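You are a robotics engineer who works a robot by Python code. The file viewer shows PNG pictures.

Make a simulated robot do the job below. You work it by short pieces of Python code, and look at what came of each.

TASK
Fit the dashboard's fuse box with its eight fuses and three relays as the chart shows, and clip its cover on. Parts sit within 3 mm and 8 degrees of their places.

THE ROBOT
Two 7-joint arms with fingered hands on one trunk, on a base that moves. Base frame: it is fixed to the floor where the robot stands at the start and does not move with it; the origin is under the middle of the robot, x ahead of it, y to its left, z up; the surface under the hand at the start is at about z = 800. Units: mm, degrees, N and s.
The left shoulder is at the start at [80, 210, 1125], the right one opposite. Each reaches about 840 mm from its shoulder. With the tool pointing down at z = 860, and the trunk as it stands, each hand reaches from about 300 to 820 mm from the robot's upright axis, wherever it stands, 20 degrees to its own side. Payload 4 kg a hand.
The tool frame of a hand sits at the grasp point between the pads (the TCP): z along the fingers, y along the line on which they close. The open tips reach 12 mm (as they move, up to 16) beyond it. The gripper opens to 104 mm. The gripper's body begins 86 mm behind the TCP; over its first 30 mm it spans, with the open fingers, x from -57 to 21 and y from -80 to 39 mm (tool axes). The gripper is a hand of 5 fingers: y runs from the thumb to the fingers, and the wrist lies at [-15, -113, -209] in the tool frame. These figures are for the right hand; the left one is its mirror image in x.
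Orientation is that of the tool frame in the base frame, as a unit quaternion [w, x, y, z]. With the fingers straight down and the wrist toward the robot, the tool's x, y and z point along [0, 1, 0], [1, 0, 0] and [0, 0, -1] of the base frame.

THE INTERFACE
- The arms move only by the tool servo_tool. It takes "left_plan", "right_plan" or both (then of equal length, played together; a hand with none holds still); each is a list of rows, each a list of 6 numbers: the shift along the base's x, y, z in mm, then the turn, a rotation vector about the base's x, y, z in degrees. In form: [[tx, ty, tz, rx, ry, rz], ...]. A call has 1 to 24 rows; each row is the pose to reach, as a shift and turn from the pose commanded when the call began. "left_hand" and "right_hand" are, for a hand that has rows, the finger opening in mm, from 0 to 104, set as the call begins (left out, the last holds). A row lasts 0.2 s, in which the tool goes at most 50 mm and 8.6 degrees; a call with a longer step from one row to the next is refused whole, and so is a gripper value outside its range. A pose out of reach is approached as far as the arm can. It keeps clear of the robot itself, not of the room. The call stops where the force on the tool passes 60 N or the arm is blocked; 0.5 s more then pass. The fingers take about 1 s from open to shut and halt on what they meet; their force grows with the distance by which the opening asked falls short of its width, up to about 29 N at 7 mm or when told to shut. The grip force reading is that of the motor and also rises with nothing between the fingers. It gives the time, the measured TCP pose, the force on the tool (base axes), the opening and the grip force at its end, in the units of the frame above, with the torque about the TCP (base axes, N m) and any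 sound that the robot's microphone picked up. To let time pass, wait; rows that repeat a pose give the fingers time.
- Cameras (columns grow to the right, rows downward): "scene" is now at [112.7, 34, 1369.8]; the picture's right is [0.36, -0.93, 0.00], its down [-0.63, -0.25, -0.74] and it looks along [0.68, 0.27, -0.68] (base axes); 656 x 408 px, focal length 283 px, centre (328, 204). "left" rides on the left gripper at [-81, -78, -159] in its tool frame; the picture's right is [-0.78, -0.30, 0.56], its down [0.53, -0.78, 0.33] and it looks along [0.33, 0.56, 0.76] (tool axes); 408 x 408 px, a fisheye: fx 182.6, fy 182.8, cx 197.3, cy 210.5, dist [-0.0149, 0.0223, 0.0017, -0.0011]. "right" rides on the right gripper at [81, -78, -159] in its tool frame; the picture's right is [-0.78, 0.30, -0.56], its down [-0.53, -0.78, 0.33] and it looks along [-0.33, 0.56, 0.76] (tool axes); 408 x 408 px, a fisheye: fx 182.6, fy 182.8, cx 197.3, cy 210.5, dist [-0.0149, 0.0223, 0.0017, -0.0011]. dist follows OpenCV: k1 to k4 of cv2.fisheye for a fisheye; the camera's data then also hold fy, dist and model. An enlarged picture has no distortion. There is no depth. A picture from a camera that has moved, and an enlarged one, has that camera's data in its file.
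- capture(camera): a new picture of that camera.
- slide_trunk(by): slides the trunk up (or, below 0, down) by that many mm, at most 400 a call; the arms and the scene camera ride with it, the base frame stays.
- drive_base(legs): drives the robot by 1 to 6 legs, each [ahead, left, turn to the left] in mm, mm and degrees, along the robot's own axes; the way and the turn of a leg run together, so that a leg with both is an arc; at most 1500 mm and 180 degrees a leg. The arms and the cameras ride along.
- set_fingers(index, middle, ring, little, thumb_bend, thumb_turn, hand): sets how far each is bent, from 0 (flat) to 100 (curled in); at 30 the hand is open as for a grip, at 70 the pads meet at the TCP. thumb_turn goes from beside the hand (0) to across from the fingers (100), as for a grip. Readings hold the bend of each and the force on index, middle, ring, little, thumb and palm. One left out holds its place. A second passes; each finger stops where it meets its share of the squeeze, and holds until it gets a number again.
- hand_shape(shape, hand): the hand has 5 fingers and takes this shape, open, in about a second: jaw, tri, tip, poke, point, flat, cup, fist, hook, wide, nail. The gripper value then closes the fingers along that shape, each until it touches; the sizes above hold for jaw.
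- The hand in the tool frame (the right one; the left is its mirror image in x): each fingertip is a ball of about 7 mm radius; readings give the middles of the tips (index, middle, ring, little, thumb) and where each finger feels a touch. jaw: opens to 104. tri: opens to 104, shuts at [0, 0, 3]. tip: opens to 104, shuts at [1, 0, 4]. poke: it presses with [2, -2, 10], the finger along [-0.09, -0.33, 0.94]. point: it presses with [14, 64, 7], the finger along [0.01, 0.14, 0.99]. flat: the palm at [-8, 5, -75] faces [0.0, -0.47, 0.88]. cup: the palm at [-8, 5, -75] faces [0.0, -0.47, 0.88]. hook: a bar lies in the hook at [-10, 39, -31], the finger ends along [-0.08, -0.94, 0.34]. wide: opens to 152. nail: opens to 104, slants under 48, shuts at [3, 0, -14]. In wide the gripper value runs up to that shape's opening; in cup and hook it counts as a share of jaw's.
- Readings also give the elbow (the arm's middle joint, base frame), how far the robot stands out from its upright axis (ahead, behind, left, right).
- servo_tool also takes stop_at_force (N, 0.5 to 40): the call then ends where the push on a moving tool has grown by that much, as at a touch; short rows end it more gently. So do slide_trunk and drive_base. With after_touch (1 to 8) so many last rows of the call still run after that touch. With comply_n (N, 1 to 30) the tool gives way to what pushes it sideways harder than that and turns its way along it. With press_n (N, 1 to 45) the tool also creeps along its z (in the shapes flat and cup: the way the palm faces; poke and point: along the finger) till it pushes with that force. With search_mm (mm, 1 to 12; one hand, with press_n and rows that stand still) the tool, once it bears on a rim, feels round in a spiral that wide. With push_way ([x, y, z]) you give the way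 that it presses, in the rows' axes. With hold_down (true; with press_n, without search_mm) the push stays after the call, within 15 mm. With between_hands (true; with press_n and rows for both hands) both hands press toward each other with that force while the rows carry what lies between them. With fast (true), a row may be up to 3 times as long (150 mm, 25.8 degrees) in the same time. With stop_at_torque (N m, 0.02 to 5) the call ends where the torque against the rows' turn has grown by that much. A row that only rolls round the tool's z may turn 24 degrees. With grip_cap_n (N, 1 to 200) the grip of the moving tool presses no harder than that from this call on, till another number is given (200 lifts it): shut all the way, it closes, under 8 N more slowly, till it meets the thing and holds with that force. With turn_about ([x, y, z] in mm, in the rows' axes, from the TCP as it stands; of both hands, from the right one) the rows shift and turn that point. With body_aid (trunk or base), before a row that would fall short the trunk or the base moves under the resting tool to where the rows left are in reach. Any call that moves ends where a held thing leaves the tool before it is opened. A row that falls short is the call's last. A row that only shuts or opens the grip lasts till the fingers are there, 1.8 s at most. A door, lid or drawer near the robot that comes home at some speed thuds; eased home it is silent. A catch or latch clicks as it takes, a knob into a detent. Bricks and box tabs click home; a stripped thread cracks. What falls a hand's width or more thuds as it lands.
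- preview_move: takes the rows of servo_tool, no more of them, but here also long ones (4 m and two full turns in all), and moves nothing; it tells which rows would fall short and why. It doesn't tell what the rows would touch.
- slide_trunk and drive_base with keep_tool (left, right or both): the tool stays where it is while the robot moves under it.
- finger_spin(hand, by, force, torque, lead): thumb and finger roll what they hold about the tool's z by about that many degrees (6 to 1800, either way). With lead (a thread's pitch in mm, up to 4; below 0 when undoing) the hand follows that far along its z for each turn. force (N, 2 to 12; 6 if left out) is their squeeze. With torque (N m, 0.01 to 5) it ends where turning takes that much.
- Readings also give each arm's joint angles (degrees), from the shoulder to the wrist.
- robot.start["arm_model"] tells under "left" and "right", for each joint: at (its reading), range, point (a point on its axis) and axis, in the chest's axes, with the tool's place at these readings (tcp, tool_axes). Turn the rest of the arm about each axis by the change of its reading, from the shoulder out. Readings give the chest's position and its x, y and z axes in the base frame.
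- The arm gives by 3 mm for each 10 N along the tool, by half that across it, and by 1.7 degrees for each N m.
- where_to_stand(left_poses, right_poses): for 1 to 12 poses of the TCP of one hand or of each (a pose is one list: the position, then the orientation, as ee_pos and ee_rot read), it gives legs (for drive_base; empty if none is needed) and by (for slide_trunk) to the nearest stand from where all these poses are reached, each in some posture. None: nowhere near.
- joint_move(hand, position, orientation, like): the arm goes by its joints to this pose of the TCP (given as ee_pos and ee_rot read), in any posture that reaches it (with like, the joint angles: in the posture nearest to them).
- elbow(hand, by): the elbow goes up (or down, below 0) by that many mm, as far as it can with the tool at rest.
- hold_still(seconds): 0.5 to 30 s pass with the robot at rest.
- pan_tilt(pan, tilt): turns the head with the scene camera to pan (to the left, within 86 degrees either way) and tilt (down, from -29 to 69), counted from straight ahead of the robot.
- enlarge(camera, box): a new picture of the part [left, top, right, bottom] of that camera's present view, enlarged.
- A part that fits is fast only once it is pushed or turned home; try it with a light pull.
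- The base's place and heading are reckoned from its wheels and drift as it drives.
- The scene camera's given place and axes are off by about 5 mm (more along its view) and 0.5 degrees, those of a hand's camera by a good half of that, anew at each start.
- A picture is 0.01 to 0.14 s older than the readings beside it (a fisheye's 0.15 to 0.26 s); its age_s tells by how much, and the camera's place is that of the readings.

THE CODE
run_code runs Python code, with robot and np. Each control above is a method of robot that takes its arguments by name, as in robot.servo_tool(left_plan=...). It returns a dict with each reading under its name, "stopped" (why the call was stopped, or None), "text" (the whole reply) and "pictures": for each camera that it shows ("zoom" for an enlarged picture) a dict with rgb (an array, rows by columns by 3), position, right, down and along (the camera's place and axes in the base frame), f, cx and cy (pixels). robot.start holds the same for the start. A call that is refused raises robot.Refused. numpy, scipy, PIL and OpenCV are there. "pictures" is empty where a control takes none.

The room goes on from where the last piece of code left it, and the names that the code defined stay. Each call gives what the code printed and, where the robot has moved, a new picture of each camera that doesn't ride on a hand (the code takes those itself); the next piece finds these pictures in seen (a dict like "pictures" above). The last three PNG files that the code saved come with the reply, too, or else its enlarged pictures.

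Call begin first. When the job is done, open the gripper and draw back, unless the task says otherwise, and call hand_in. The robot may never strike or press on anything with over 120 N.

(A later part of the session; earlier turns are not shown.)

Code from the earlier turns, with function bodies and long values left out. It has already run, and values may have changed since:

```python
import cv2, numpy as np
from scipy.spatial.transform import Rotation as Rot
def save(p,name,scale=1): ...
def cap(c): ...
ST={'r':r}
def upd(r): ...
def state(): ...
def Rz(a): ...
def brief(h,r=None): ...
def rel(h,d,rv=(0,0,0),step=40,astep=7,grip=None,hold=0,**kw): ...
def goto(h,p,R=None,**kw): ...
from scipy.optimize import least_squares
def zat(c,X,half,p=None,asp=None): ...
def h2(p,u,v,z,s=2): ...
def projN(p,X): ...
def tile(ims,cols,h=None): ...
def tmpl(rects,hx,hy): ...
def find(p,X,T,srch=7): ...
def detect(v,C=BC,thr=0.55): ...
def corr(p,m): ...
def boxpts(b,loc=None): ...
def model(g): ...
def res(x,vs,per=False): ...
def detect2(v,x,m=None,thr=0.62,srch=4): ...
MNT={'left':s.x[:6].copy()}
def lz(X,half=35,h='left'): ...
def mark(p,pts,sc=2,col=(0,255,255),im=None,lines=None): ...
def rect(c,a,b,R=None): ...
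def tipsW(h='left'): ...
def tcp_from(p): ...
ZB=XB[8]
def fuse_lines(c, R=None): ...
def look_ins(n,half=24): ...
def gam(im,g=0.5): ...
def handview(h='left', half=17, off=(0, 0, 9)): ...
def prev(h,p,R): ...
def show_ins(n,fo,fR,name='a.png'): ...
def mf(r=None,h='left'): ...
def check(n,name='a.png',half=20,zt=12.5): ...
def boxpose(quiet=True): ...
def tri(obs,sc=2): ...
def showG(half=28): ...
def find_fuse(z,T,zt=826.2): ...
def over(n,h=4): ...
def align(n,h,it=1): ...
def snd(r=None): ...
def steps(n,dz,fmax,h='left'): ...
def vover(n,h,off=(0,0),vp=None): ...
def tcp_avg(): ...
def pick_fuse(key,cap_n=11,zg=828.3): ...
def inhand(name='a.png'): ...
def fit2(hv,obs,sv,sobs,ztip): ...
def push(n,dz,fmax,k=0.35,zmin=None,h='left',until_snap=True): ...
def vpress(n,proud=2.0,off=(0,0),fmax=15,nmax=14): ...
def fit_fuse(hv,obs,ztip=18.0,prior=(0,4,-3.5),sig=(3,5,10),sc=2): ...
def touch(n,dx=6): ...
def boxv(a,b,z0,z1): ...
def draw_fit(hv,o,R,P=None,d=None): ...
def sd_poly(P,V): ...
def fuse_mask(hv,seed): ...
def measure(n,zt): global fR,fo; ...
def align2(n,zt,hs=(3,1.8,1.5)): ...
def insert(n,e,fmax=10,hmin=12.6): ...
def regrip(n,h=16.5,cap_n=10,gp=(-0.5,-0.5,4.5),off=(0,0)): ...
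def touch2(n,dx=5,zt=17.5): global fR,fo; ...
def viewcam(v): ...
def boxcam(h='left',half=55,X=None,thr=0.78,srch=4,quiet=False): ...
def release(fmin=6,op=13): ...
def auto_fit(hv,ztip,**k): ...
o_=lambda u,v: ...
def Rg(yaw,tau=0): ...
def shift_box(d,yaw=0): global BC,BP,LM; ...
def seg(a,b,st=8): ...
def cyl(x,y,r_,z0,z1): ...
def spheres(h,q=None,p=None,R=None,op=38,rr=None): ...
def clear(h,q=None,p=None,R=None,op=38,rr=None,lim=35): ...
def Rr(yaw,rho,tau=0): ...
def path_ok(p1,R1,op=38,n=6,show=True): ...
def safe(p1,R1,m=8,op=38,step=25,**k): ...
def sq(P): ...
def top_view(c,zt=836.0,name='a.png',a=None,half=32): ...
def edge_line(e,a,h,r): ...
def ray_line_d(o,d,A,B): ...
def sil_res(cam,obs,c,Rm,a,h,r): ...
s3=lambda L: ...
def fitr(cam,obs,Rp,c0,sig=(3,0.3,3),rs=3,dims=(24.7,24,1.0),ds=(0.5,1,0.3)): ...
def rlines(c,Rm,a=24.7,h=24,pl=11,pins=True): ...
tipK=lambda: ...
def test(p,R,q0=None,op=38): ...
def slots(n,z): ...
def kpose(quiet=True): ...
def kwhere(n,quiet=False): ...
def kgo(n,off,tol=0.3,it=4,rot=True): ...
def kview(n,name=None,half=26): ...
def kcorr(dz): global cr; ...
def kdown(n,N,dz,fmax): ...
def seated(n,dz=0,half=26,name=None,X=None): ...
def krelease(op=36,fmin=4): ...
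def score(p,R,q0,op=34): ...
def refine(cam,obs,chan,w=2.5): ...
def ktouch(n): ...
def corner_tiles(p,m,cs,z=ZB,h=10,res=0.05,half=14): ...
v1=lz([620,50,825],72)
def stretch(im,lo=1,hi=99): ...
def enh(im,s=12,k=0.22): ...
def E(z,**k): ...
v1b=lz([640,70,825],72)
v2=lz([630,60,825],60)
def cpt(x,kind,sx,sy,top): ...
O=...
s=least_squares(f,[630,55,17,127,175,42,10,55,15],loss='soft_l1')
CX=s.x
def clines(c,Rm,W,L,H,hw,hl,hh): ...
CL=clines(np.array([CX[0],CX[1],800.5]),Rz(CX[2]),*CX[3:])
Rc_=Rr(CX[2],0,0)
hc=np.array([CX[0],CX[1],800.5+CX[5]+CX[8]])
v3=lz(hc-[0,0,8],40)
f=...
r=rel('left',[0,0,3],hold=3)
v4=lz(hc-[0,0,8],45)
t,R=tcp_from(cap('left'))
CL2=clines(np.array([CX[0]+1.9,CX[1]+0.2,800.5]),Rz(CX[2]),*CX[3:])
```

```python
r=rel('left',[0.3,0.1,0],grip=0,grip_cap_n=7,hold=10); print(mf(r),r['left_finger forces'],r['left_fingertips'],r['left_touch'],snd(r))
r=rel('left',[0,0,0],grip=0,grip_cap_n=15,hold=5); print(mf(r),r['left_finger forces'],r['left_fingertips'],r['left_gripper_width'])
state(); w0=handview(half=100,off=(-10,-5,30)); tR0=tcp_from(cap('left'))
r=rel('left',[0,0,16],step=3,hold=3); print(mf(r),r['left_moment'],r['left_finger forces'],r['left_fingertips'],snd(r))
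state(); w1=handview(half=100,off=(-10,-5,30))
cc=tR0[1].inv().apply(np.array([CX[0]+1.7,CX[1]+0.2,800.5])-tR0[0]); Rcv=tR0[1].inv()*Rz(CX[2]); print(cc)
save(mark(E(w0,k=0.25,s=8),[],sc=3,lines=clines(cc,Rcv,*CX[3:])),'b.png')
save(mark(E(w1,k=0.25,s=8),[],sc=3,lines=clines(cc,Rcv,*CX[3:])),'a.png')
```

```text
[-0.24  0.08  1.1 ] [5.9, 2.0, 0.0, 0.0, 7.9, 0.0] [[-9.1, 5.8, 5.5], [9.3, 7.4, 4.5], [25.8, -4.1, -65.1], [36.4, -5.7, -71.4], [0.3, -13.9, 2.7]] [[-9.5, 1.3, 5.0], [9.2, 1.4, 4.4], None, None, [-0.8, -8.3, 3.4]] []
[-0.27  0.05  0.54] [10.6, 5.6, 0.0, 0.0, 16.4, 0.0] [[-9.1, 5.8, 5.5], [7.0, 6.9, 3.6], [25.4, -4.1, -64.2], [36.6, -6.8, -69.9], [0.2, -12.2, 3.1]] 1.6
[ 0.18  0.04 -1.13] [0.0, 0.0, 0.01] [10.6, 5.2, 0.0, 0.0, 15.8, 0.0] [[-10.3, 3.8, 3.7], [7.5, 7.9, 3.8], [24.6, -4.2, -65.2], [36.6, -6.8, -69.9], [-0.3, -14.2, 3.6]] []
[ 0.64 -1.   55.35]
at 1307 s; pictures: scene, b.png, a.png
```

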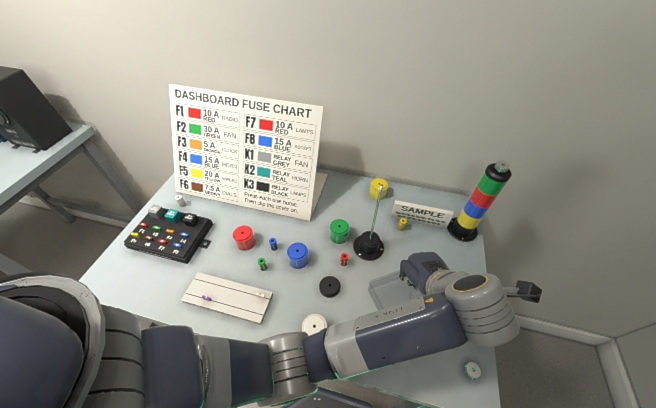

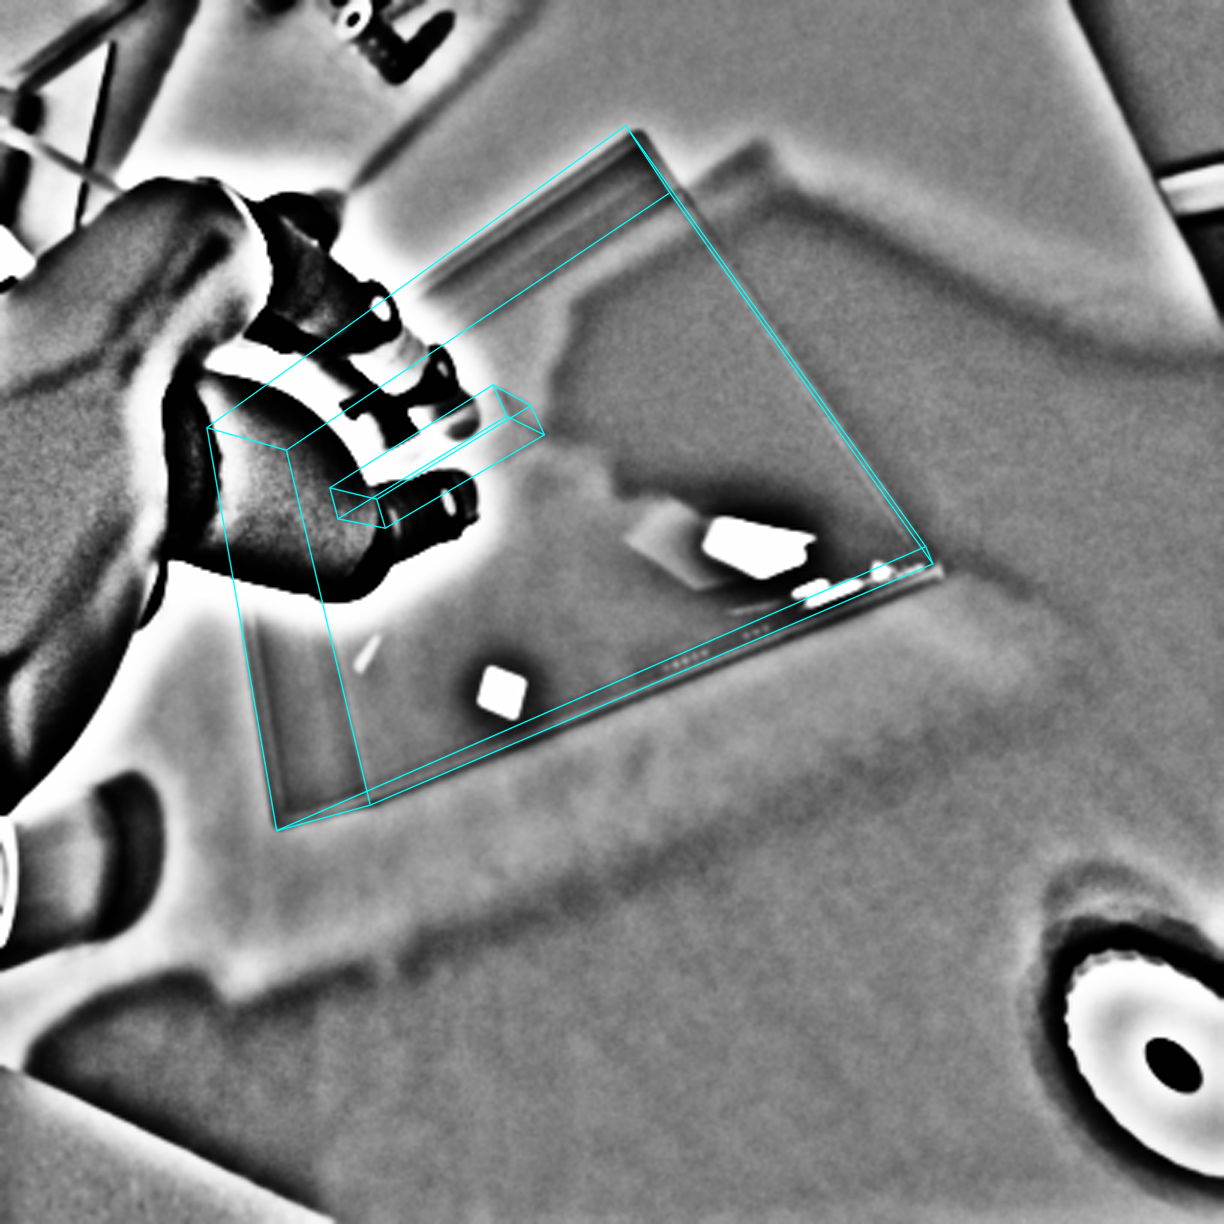

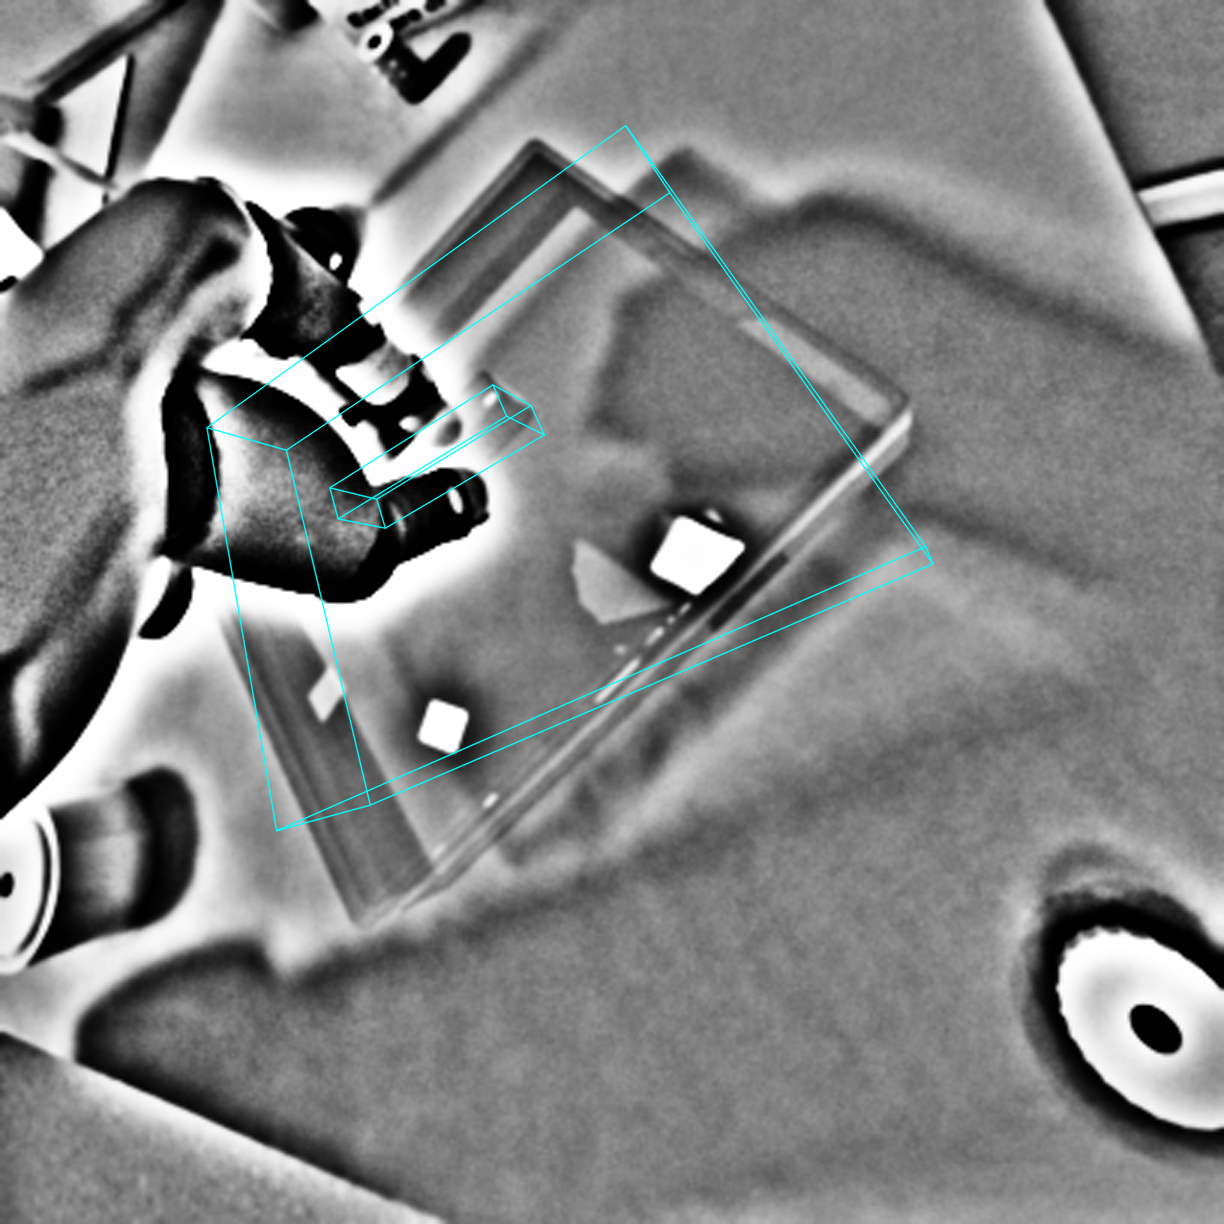

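```python
r=upd(robot.hold_still(seconds=3)); print(r['left_finger forces'],r['left_fingertips'],r['left_touch'],r['left_bend'])
state(); w2=handview(half=100,off=(-10,-5,30))
def cp2(c,Rm,sx,sy,top,D=None):
    W,L,H=CD if D is None else D
    return c+Rm.apply([sx*W/2,sy*L/2,H*top])
CD=np.array([126.0,174.0,41.0])
O=[((1,-1,1),(534,138)),((-1,-1,1),(913,402)),((-1,1,1),(360,928)),((-1,-1,0),(905,450)),((-1,1,0),(447,885))]
def f(x):
    Rm=Rot.from_rotvec(x[3:],degrees=True)*Rcv; c=x[:3]
    return np.r_[np.concatenate([projN(w1,cp2(c,Rm,*k))-np.array(s3([uv])[0]) for k,uv in O]),(c[2]-55.3)]
s=least_squares(f,np.r_[cc,0,0,-17]); print(s.x,np.round(s.fun,1))
cc=s.x[:3]; Rcv=Rot.from_rotvec(s.x[3:],degrees=True)*Rcv
save(mark(E(w2,k=0.25,s=8),[],sc=3,lines=clines(cc,Rcv,*CD,9,54,21)),'a.png')
```

```text
[10.9, 6.1, 0.0, 0.0, 16.9, 0.0] [[-8.4, 4.6, 4.5], [9.0, 6.5, 2.9], [24.6, -4.2, -65.2], [36.6, -6.8, -69.9], [-0.1, -13.8, 3.3]] [[-7.9, 1.0, 4.5], [9.2, 1.9, 2.9], None, None, [-0.3, -8.5, 3.7]] [70.0, 70.0, 100.0, 100.0, 67.0, 100.0]
[  4.17  -2.95  56.53  -1.89   3.65 -17.48] [ 0.1 -0.5 -0.4  0.7  0.4  0.6  0.8 -1.6 -1.5  0.2  1.2]
at 1311 s; pictures: scene, a.png
```

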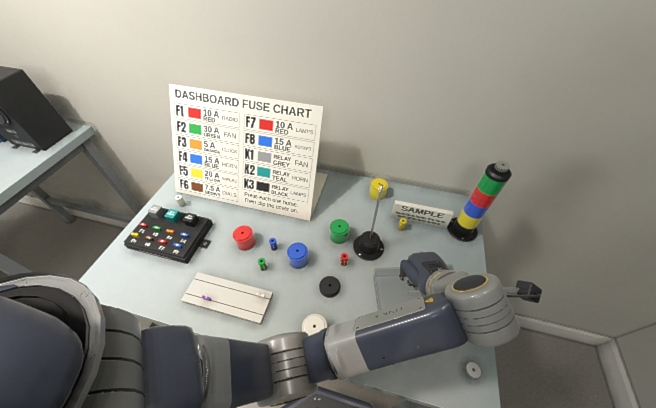

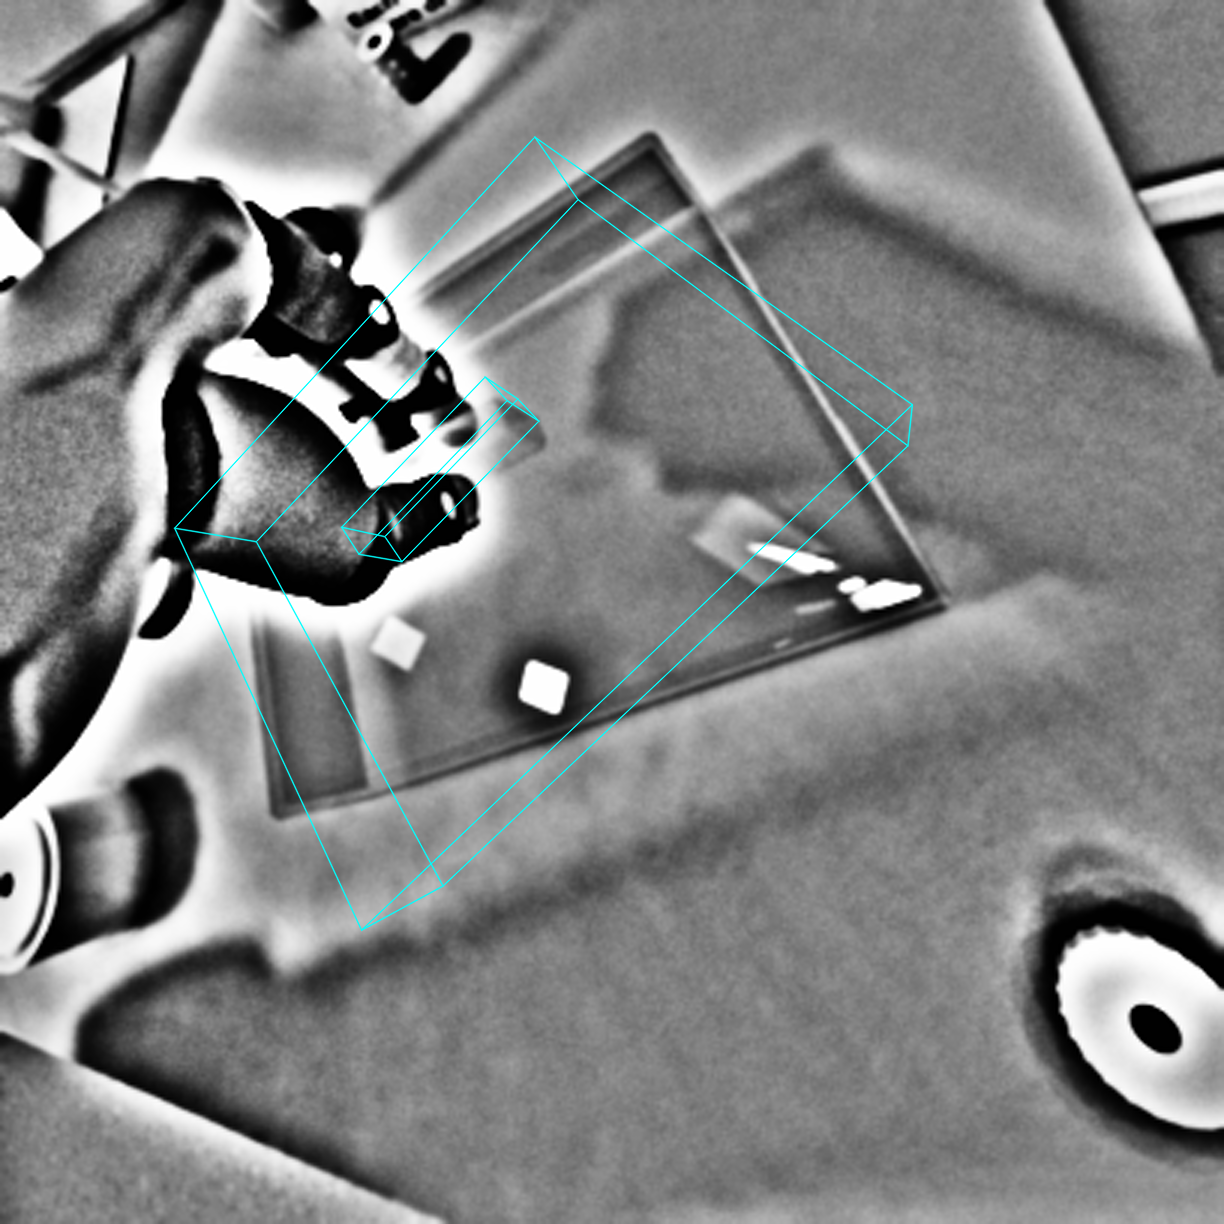

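```python
ims=[]
for i in range(9):
    r=upd(robot.hold_still(seconds=0.5)); print(r['t'],r['left_finger forces'],r['left_fingertips'][0],r['left_fingertips'][1],r['left_fingertips'][4],r['left_finger_force'])
    ims.append(enh(cap('left')['rgb'],s=5,k=0.3))
save(tile(ims,3),'a.png')
```

```text
1311.1 [10.8, 6.0, 0.1, 0.0, 16.9, 0.0] [-8.4, 4.6, 4.5] [9.0, 6.5, 2.9] [-0.1, -13.8, 3.3] 15.0
1311.7 [10.1, 6.6, 0.0, 0.0, 16.7, 0.0] [-8.3, 5.0, 4.2] [9.0, 6.5, 2.9] [-0.1, -13.8, 3.3] 14.7
1312.2 [10.1, 6.8, 0.0, 0.0, 16.8, 0.1] [-8.3, 5.0, 4.2] [9.0, 6.5, 2.9] [-0.1, -13.8, 3.3] 15.2
1312.7 [10.1, 6.9, 0.0, 0.1, 16.8, 0.1] [-8.3, 5.0, 4.2] [9.0, 6.5, 2.9] [-0.1, -13.8, 3.3] 14.9
1313.2 [10.4, 7.7, 0.0, 0.0, 18.3, 0.0] [-12.3, 2.2, 2.1] [9.0, 6.5, 2.9] [-0.7, -14.9, 4.3] 15.1
1313.7 [10.5, 7.4, 0.0, 0.0, 18.1, 0.0] [-12.6, 0.7, 2.5] [7.0, 5.9, 2.5] [-0.7, -14.9, 4.3] 15.1
1314.2 [11.0, 6.8, 0.1, 0.0, 17.9, 0.1] [-12.0, 2.1, 2.8] [8.3, 6.1, 3.4] [-0.7, -14.9, 4.3] 15.1
1314.7 [11.0, 6.2, 0.1, 0.0, 17.3, 0.1] [-12.0, 2.1, 2.8] [8.3, 6.1, 3.4] [-0.2, -16.1, 4.1] 14.7
1315.2 [11.0, 6.2, 0.0, 0.0, 17.3, 0.0] [-12.0, 2.1, 2.8] [8.3, 6.1, 3.4] [-0.2, -16.1, 4.1] 15.5
at 1315 s; pictures: scene, a.png
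```

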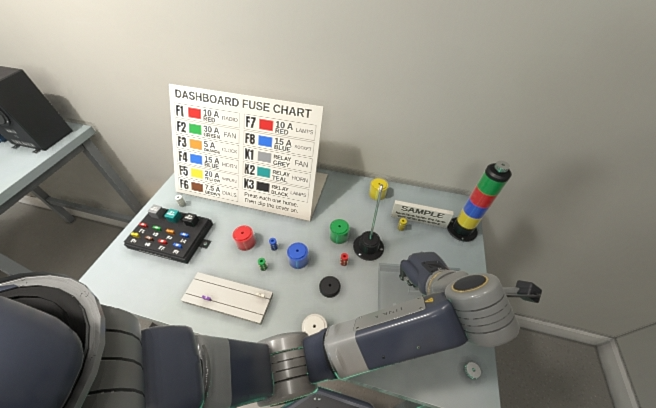

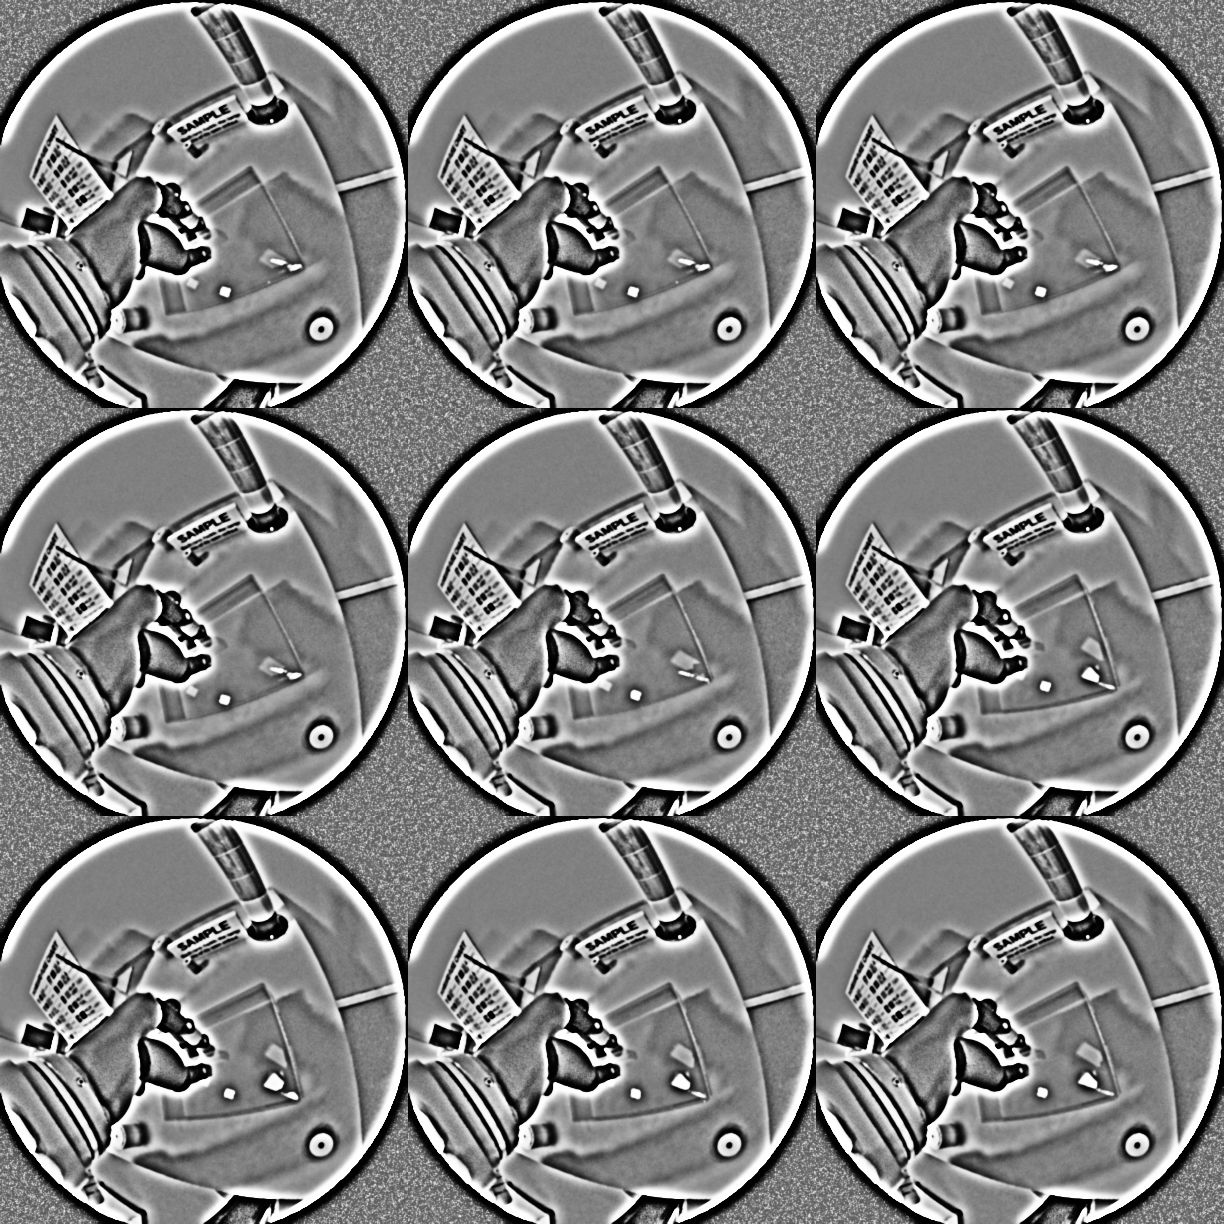

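```python
r=rel('left',[0,0,-10],step=2,hold=2,stop_at_force=2); brief('left')
for i in range(10):
    r=rel('left',[0,0,-1.0],hold=3); f=mf(r); print(i,f,r['left_ee_pos'],r['left_finger forces'],snd(r))
    if f[2]>1.0: break
r=rel('left',[0,0,0],grip=28,hold=8,grip_cap_n=7); print(mf(r),snd(r),r['left_finger forces'])
r=rel('left',[0,0,22],step=4,hold=2); brief('left')
state(); v5=lz([625,35,835],85); save(mark(E(v5,k=0.25,s=8),[],sc=3,lines=CL2),'a.png')
```

```text
left pos [638.8  39.8 862.1] rot [-0.08 -0.08 20.52] F [ 0.2 -0.2 -0.2] w 0.7 gf 15.1 stop None
0 [ 0.31 -0.2  -0.72] [636.9, 40.5, 860.5] [11.9, 6.6, 0.0, 0.1, 18.3, 0.1] []
1 [ 0.56 -0.18 -0.37] [637.0, 40.6, 859.5] [11.0, 5.0, 0.0, 0.0, 15.9, 0.1] []
2 [-0.27  0.18 -1.21] [636.5, 39.1, 858.1] [11.0, 5.4, 0.0, 0.1, 16.4, 0.1] []
3 [ 0.23  0.   -0.57] [637.3, 42.7, 857.7] [9.5, 7.5, 0.0, 0.0, 17.3, 0.1] []
4 [-0.34  0.12 -0.33] [637.3, 42.6, 857.9] [8.4, 8.8, 0.0, 0.2, 17.4, 0.1] []
5 [ 0.14  0.15 -0.35] [638.2, 41.5, 856.8] [6.9, 9.7, 0.0, 0.1, 16.5, 0.0] []
6 [0.72 0.43 1.26] [638.1, 41.3, 856.6] [6.9, 10.0, 0.1, 0.0, 16.4, 0.0] []
[0.16 0.2  0.29] [] [0.0, 0.1, 0.1, 0.0, 0.1, 0.0]
left pos [636.6  40.2 876.4] rot [ 0.    0.   20.52] F [-0.6  0.5  0. ] w 28.0 gf 0.1 stop None
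at 1329 s; pictures: scene, a.png
```

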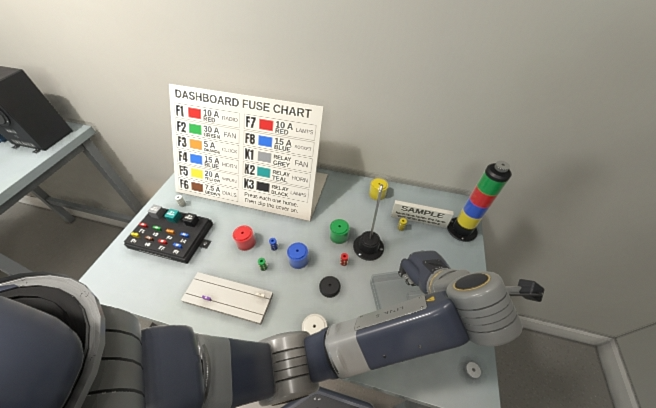

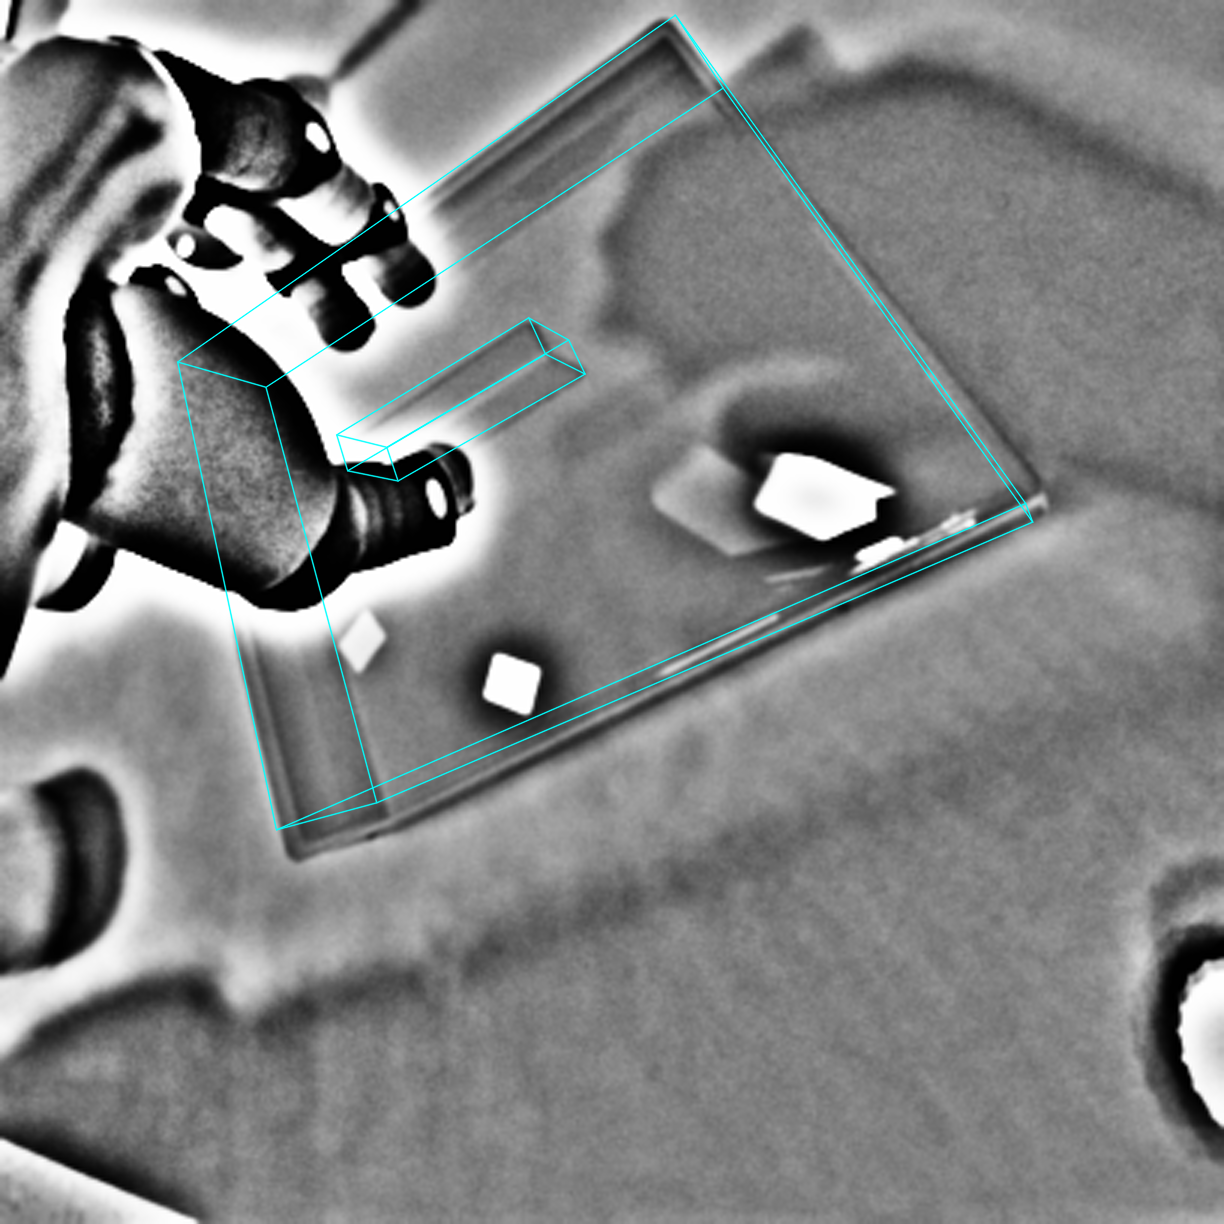

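```python
O=[((1,-1,1),(668,12)),((-1,-1,1),(1051,495)),((-1,1,1),(292,865))]
def f(x): return np.concatenate([projN(v5,cp2(np.array([x[0],x[1],800.5]),Rz(x[2]),*k,D=(x[3],x[4],41)))-np.array(s3([uv])[0]) for k,uv in O])
s=least_squares(f,[635,40,23,126,174]); print(s.x,np.round(s.fun,1)); cx_,cy_,ay=s.x[:3]
t,R=tcp_from(cap('left')); print(t)
Rc_=Rr(ay,0,0); tgt=np.array([cx_,cy_,855.5])-Rc_.apply([0.3,-1.5,0]); print(tgt)
r=rel('left',np.r_[(tgt-t)[:2],-5],(Rc_*R.inv()).as_rotvec(degrees=True),step=3,hold=2,stop_at_force=3)
r=rel('left',[0,0,tgt[2]-t[2]+5],step=3,hold=2,stop_at_force=2); brief('left')
r=rel('left',[0,0,0],grip=0,grip_cap_n=6,hold=12); print(mf(r),r['left_finger forces'],r['left_fingertips'],r['left_touch'],snd(r),r['left_gripper_width'])
r=rel('left',[0,0,12],step=2,hold=1); print(mf(r))
ims=[]
for i in range(9):
    r=upd(robot.hold_still(seconds=0.8)); print(r['t'],r['left_finger forces'],r['left_fingertips'][0],r['left_fingertips'][1],r['left_fingertips'][4],r['left_finger_force'])
    ims.append(enh(cap('left')['rgb'],s=5,k=0.3))
save(tile(ims,3),'a.png')
```

```text
[633.41  39.4   22.98 128.25 175.09] [-0.2  0.2  0.2 -0.  -0.1 -0.2]
[636.    41.4  877.62]
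[634.9   39.71 855.5 ]
left pos [635.7  38.6 855. ] rot [ 0.08  0.08 22.68] F [0.3 0.8 0. ] w 28.0 gf 0.1 stop None
[0.16 0.24 0.52] [4.5, 2.0, 0.0, 0.0, 6.3, 0.0] [[-9.6, 7.2, 4.5], [8.2, 7.4, 3.8], [25.5, -4.7, -66.3], [37.2, -5.0, -70.5], [-0.2, -14.1, 3.7]] [[-9.0, 1.9, 4.3], [7.7, 2.1, 4.2], None, None, [-0.5, -8.1, 2.9]] [] 4.6
[-0.6  0.9 -1. ]
1337.9 [3.7, 2.2, 0.0, 0.0, 5.9, 0.1] [-9.6, 7.2, 4.5] [8.1, 8.4, 3.7] [-0.2, -14.1, 3.7] 6.3
1338.7 [3.9, 1.8, 0.0, 0.1, 5.6, 0.0] [-9.6, 7.2, 4.5] [8.1, 8.4, 3.7] [-1.1, -14.2, 2.3] 6.2
1339.5 [3.8, 1.8, 0.1, 0.0, 5.6, 0.0] [-9.6, 7.2, 4.5] [8.1, 8.4, 3.7] [-1.1, -14.2, 2.3] 5.5
1340.3 [3.8, 1.8, 0.0, 0.1, 5.6, 0.0] [-9.6, 7.2, 4.5] [8.1, 8.4, 3.7] [-1.1, -14.2, 2.3] 6.3
1341.1 [3.9, 1.8, 0.0, 0.1, 5.6, 0.0] [-9.6, 7.2, 4.5] [8.1, 8.4, 3.7] [-1.1, -14.2, 2.3] 6.4
1341.9 [3.6, 2.1, 0.1, 0.1, 5.6, 0.0] [-9.6, 7.2, 4.5] [8.1, 8.4, 3.7] [0.4, -14.4, 3.2] 6.0
1342.7 [3.6, 2.1, 0.0, 0.0, 5.6, 0.0] [-9.6, 7.2, 4.5] [8.1, 8.4, 3.7] [0.4, -14.4, 3.2] 6.3
1343.5 [3.4, 2.1, 0.0, 0.0, 5.7, 0.1] [-9.6, 7.2, 4.5] [8.1, 8.4, 3.7] [0.4, -14.4, 3.2] 6.0
1344.3 [3.6, 2.1, 0.0, 0.1, 5.8, 0.1] [-9.6, 7.2, 4.5] [8.1, 8.4, 3.7] [0.4, -14.4, 3.2] 5.9
at 1344 s; pictures: scene, a.png
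```

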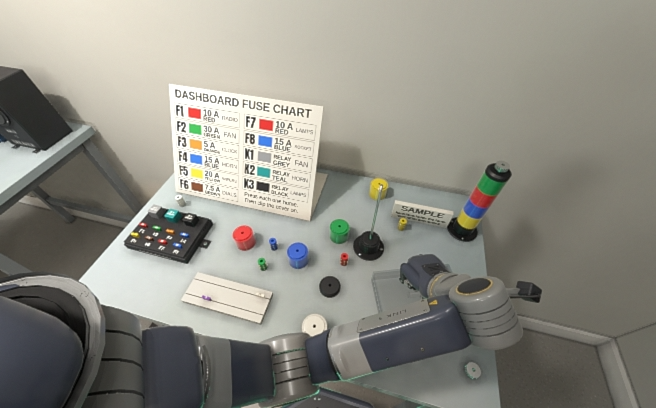

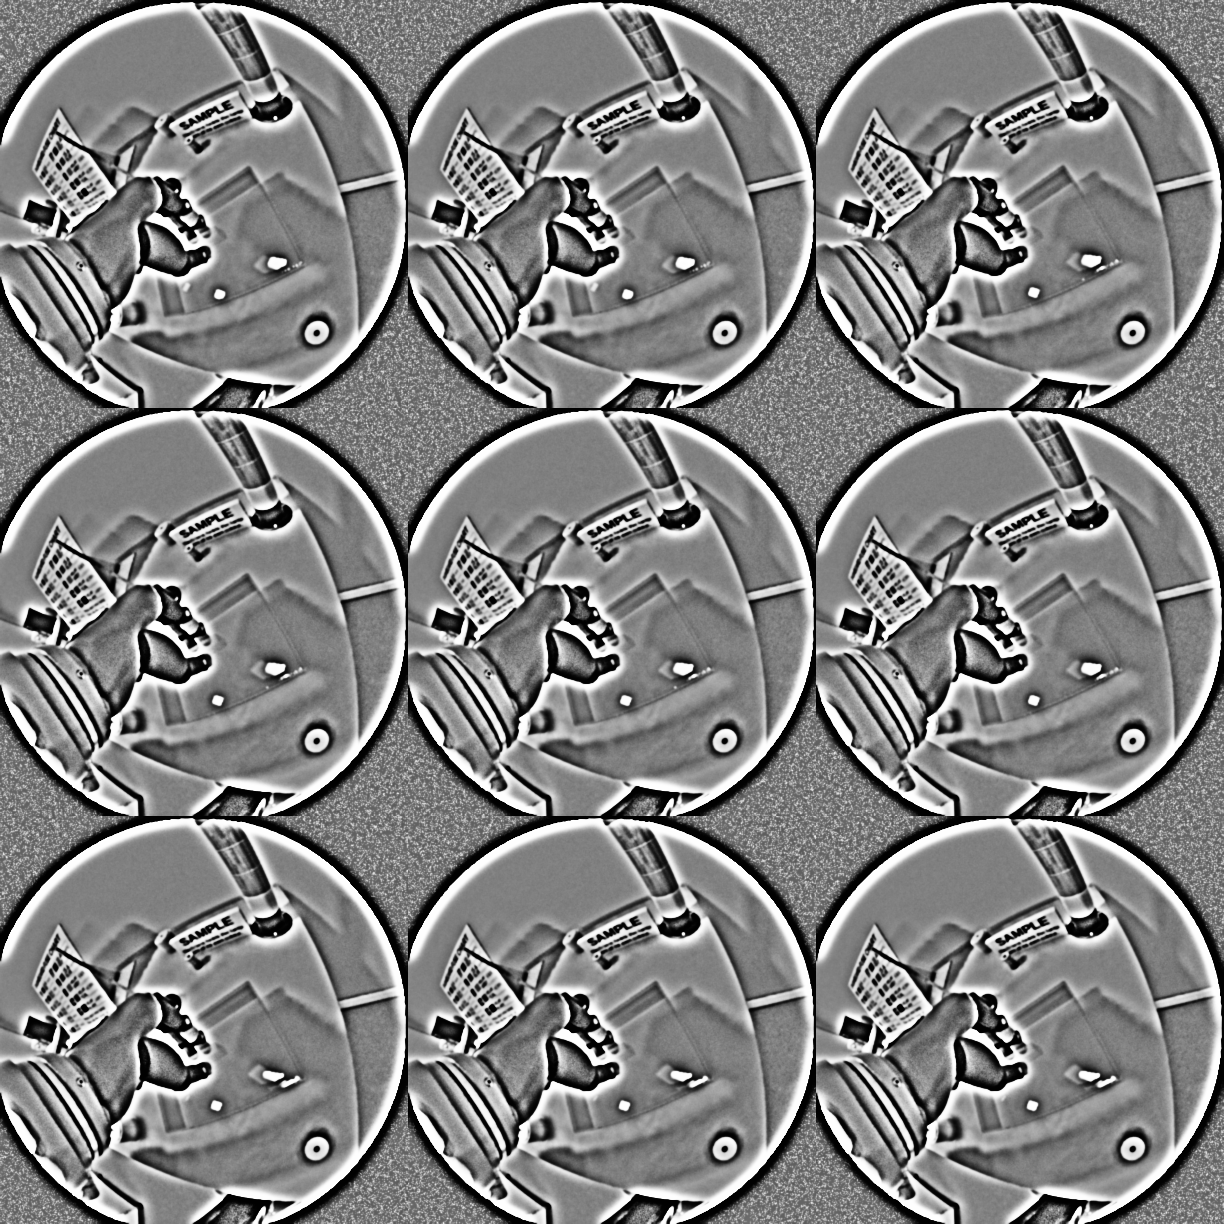

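```python
r=rel('left',[0,0,70],step=8,hold=1); brief('left')
for p_,R_ in (([615,180,938],Rr(12,0,0)),([625,420,938],Rr(3,0,0)),([647,672,935],Rr(0,0,0))):
    prev('left',p_,R_); safe(p_,R_,op=10,m=15,step=14); print(ST['r']['left_finger forces'],ST['r']['left_fingertips'],ST['r']['left_joint angles'])
r=upd(robot.hold_still(seconds=1.5))
state(); l=cap('left'); v6=lz([640,660,880],95); save(mark(E(v6,k=0.3,s=8),[],sc=3),'a.png')
sv=zat('scene',[647,673,865],48); save(mark(E(sv,k=0.35),[],sc=2),'s.png')
```

```text
left pos [635.6  39.9 936. ] rot [ 0.24  0.08 22.84] F [ 0.   0.2 -1.1] w 3.4 gf 6.2 stop None
['every row is in reach', 'left fingertips at the last pose, as now bent (base frame): [[624.0, 173.0, 935.0], [622.0, 189.0, 935.0], [606.0, 204.0, 1004.0], [603.0, 215.0, 1009.0], [602.0, 177.0, 936.0]]']
  path []
left pos [617.6 179.1 938.8] rot [ 0.    0.   12.34] F [ 0.6 -0.6 -2.2] w 4.4 gf 6.2 stop None
  now [] [371.9, 293.7, 905.7] []
[4.1, 1.9, 0.0, 0.1, 5.8, 0.0] [[-9.6, 7.2, 4.5], [8.1, 8.4, 3.7], [25.3, -3.6, -66.0], [37.2, -5.0, -70.5], [-1.3, -14.1, 3.1]] [-53.1, 19.3, 7.9, 120.8, -36.5, -112.7, 35.0]
['every row is in reach', 'left fingertips at the last pose, as now bent (base frame): [[630.0, 412.0, 934.0], [631.0, 429.0, 934.0], [618.0, 446.0, 1004.0], [616.0, 458.0, 1009.0], [609.0, 419.0, 935.0]]']
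  path []
left pos [623.7 421.4 941.2] rot [-0.08 -0.08  3.24] F [-0.1  0.3 -0.6] w 3.6 gf 5.7 stop None
  now [] [372.1, 332.9, 900.2] []
[3.4, 2.3, 0.1, 0.0, 5.7, 0.0] [[-9.6, 7.2, 4.5], [8.1, 8.4, 3.7], [25.3, -3.6, -66.0], [37.2, -5.0, -70.5], [-1.3, -14.1, 3.1]] [-12.7, 12.9, 37.3, 132.8, 6.3, -108.5, -19.1]
['every row is in reach', 'left fingertips at the last pose, as now bent (base frame): [[653.0, 662.0, 928.0], [654.0, 679.0, 928.0], [642.0, 697.0, 997.0], [641.0, 709.0, 1002.0], [632.0, 671.0, 929.0]]']
  path []
left pos [645.3 673.4 933.1] rot [-0.08  0.08 -0.32] F [-0.2  0.5 -1.2] w 3.6 gf 6.4 stop None
  now [] [496.4, 443.0, 969.2] []
[3.3, 2.2, 0.1, 0.0, 5.4, 0.0] [[-9.6, 7.2, 4.5], [8.1, 8.4, 3.7], [25.3, -3.6, -66.0], [37.2, -5.0, -70.5], [-1.3, -14.1, 3.1]] [30.1, 44.1, 41.2, 90.4, 6.6, -110.0, -63.2]
at 1360 s; pictures: scene, a.png, s.png
```

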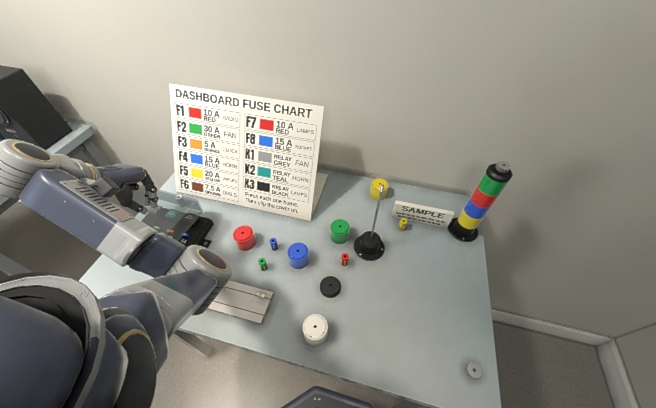

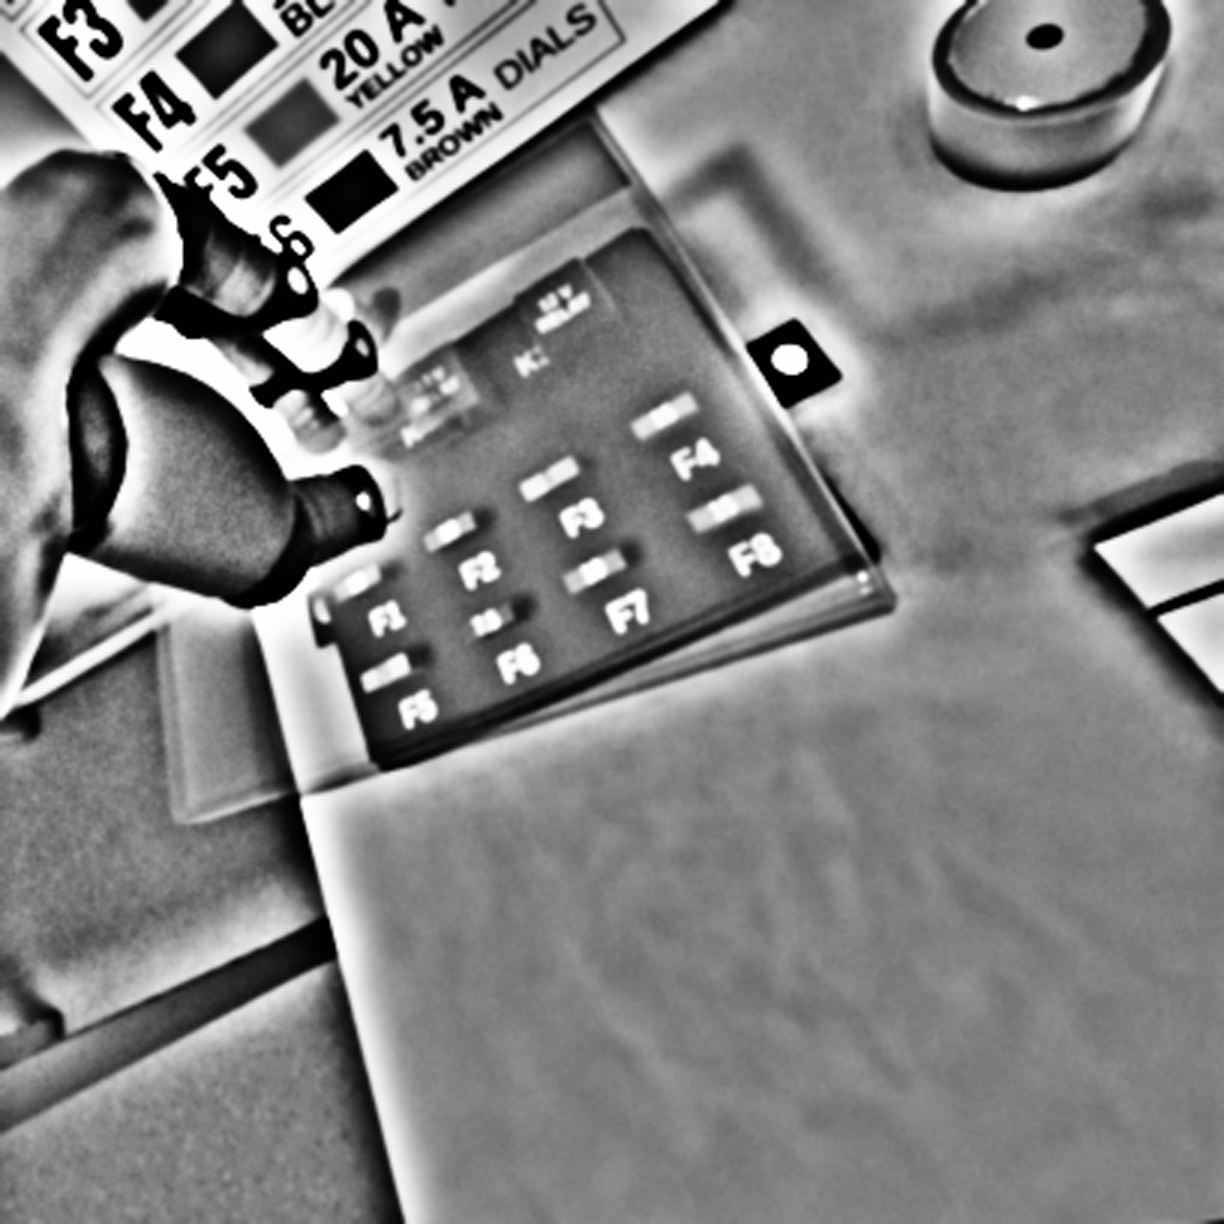

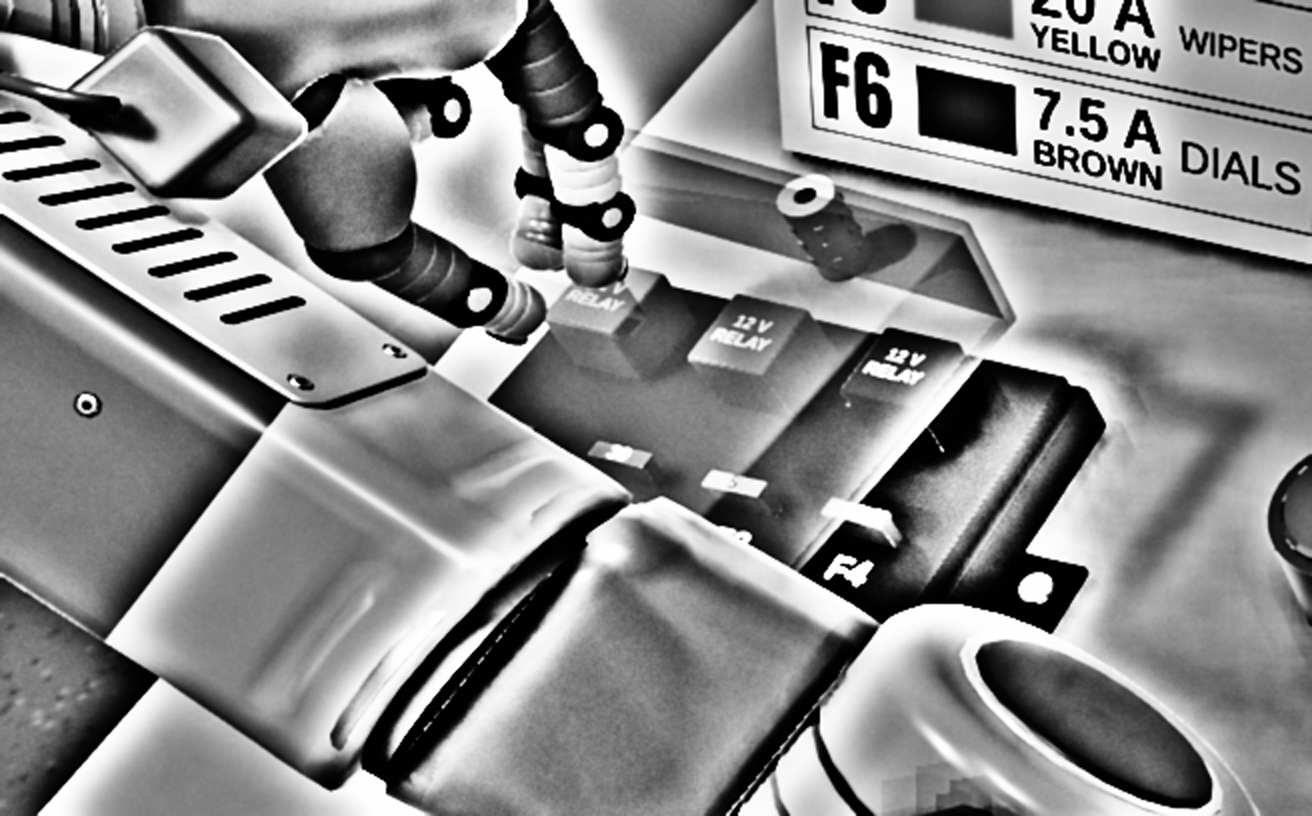

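```python
r=upd(robot.elbow(hand='left',by=-70)); print(r['left_elbow'],r['left_joint angles'],r['left_finger forces'],snd(r))
r=upd(robot.hold_still(seconds=1.0))
state(); KX=np.array([630,660,ZB]); t,R,p,m=kpose(False); print(t)
v6=corr(corr(zat('left',[640,660,890],90,p),MNT['left']),m); save(mark(E(v6,k=0.4,s=8),[],sc=3),'a.png')
sv=zat('scene',[647,673,870],48); s_=dict(sv); s_['rgb']=gam(sv['rgb'],0.8); save(mark(s_,[],sc=2),'s.png'); print(sv['position'], MNT.keys())
```

```text
[423.6, 485.1, 946.5] [52.9, 37.1, 7.4, 90.4, 27.8, -105.0, -46.8] [3.5, 2.1, 0.1, 0.0, 5.6, 0.0] ['left hand out of reach, approached as far as the arm can: row 1']
feat ['LF1', 'LF2', 'LF3', 'LF4', 'LF5', 'LF6', 'LF7', 'LF8', 'LdF1', 'LdF2', 'LdF3', 'LdF4', 'LdF5', 'LdF6', 'LdF7', 'LdF8'] corr [ 0.97 -0.15  0.16 -0.01 -0.06 -0.16] res 0.09
[643.97 672.73 932.37]
[ 351.5  167.8 1430.5] dict_keys(['left'])
at 1363 s; pictures: scene, a.png, s.png
```

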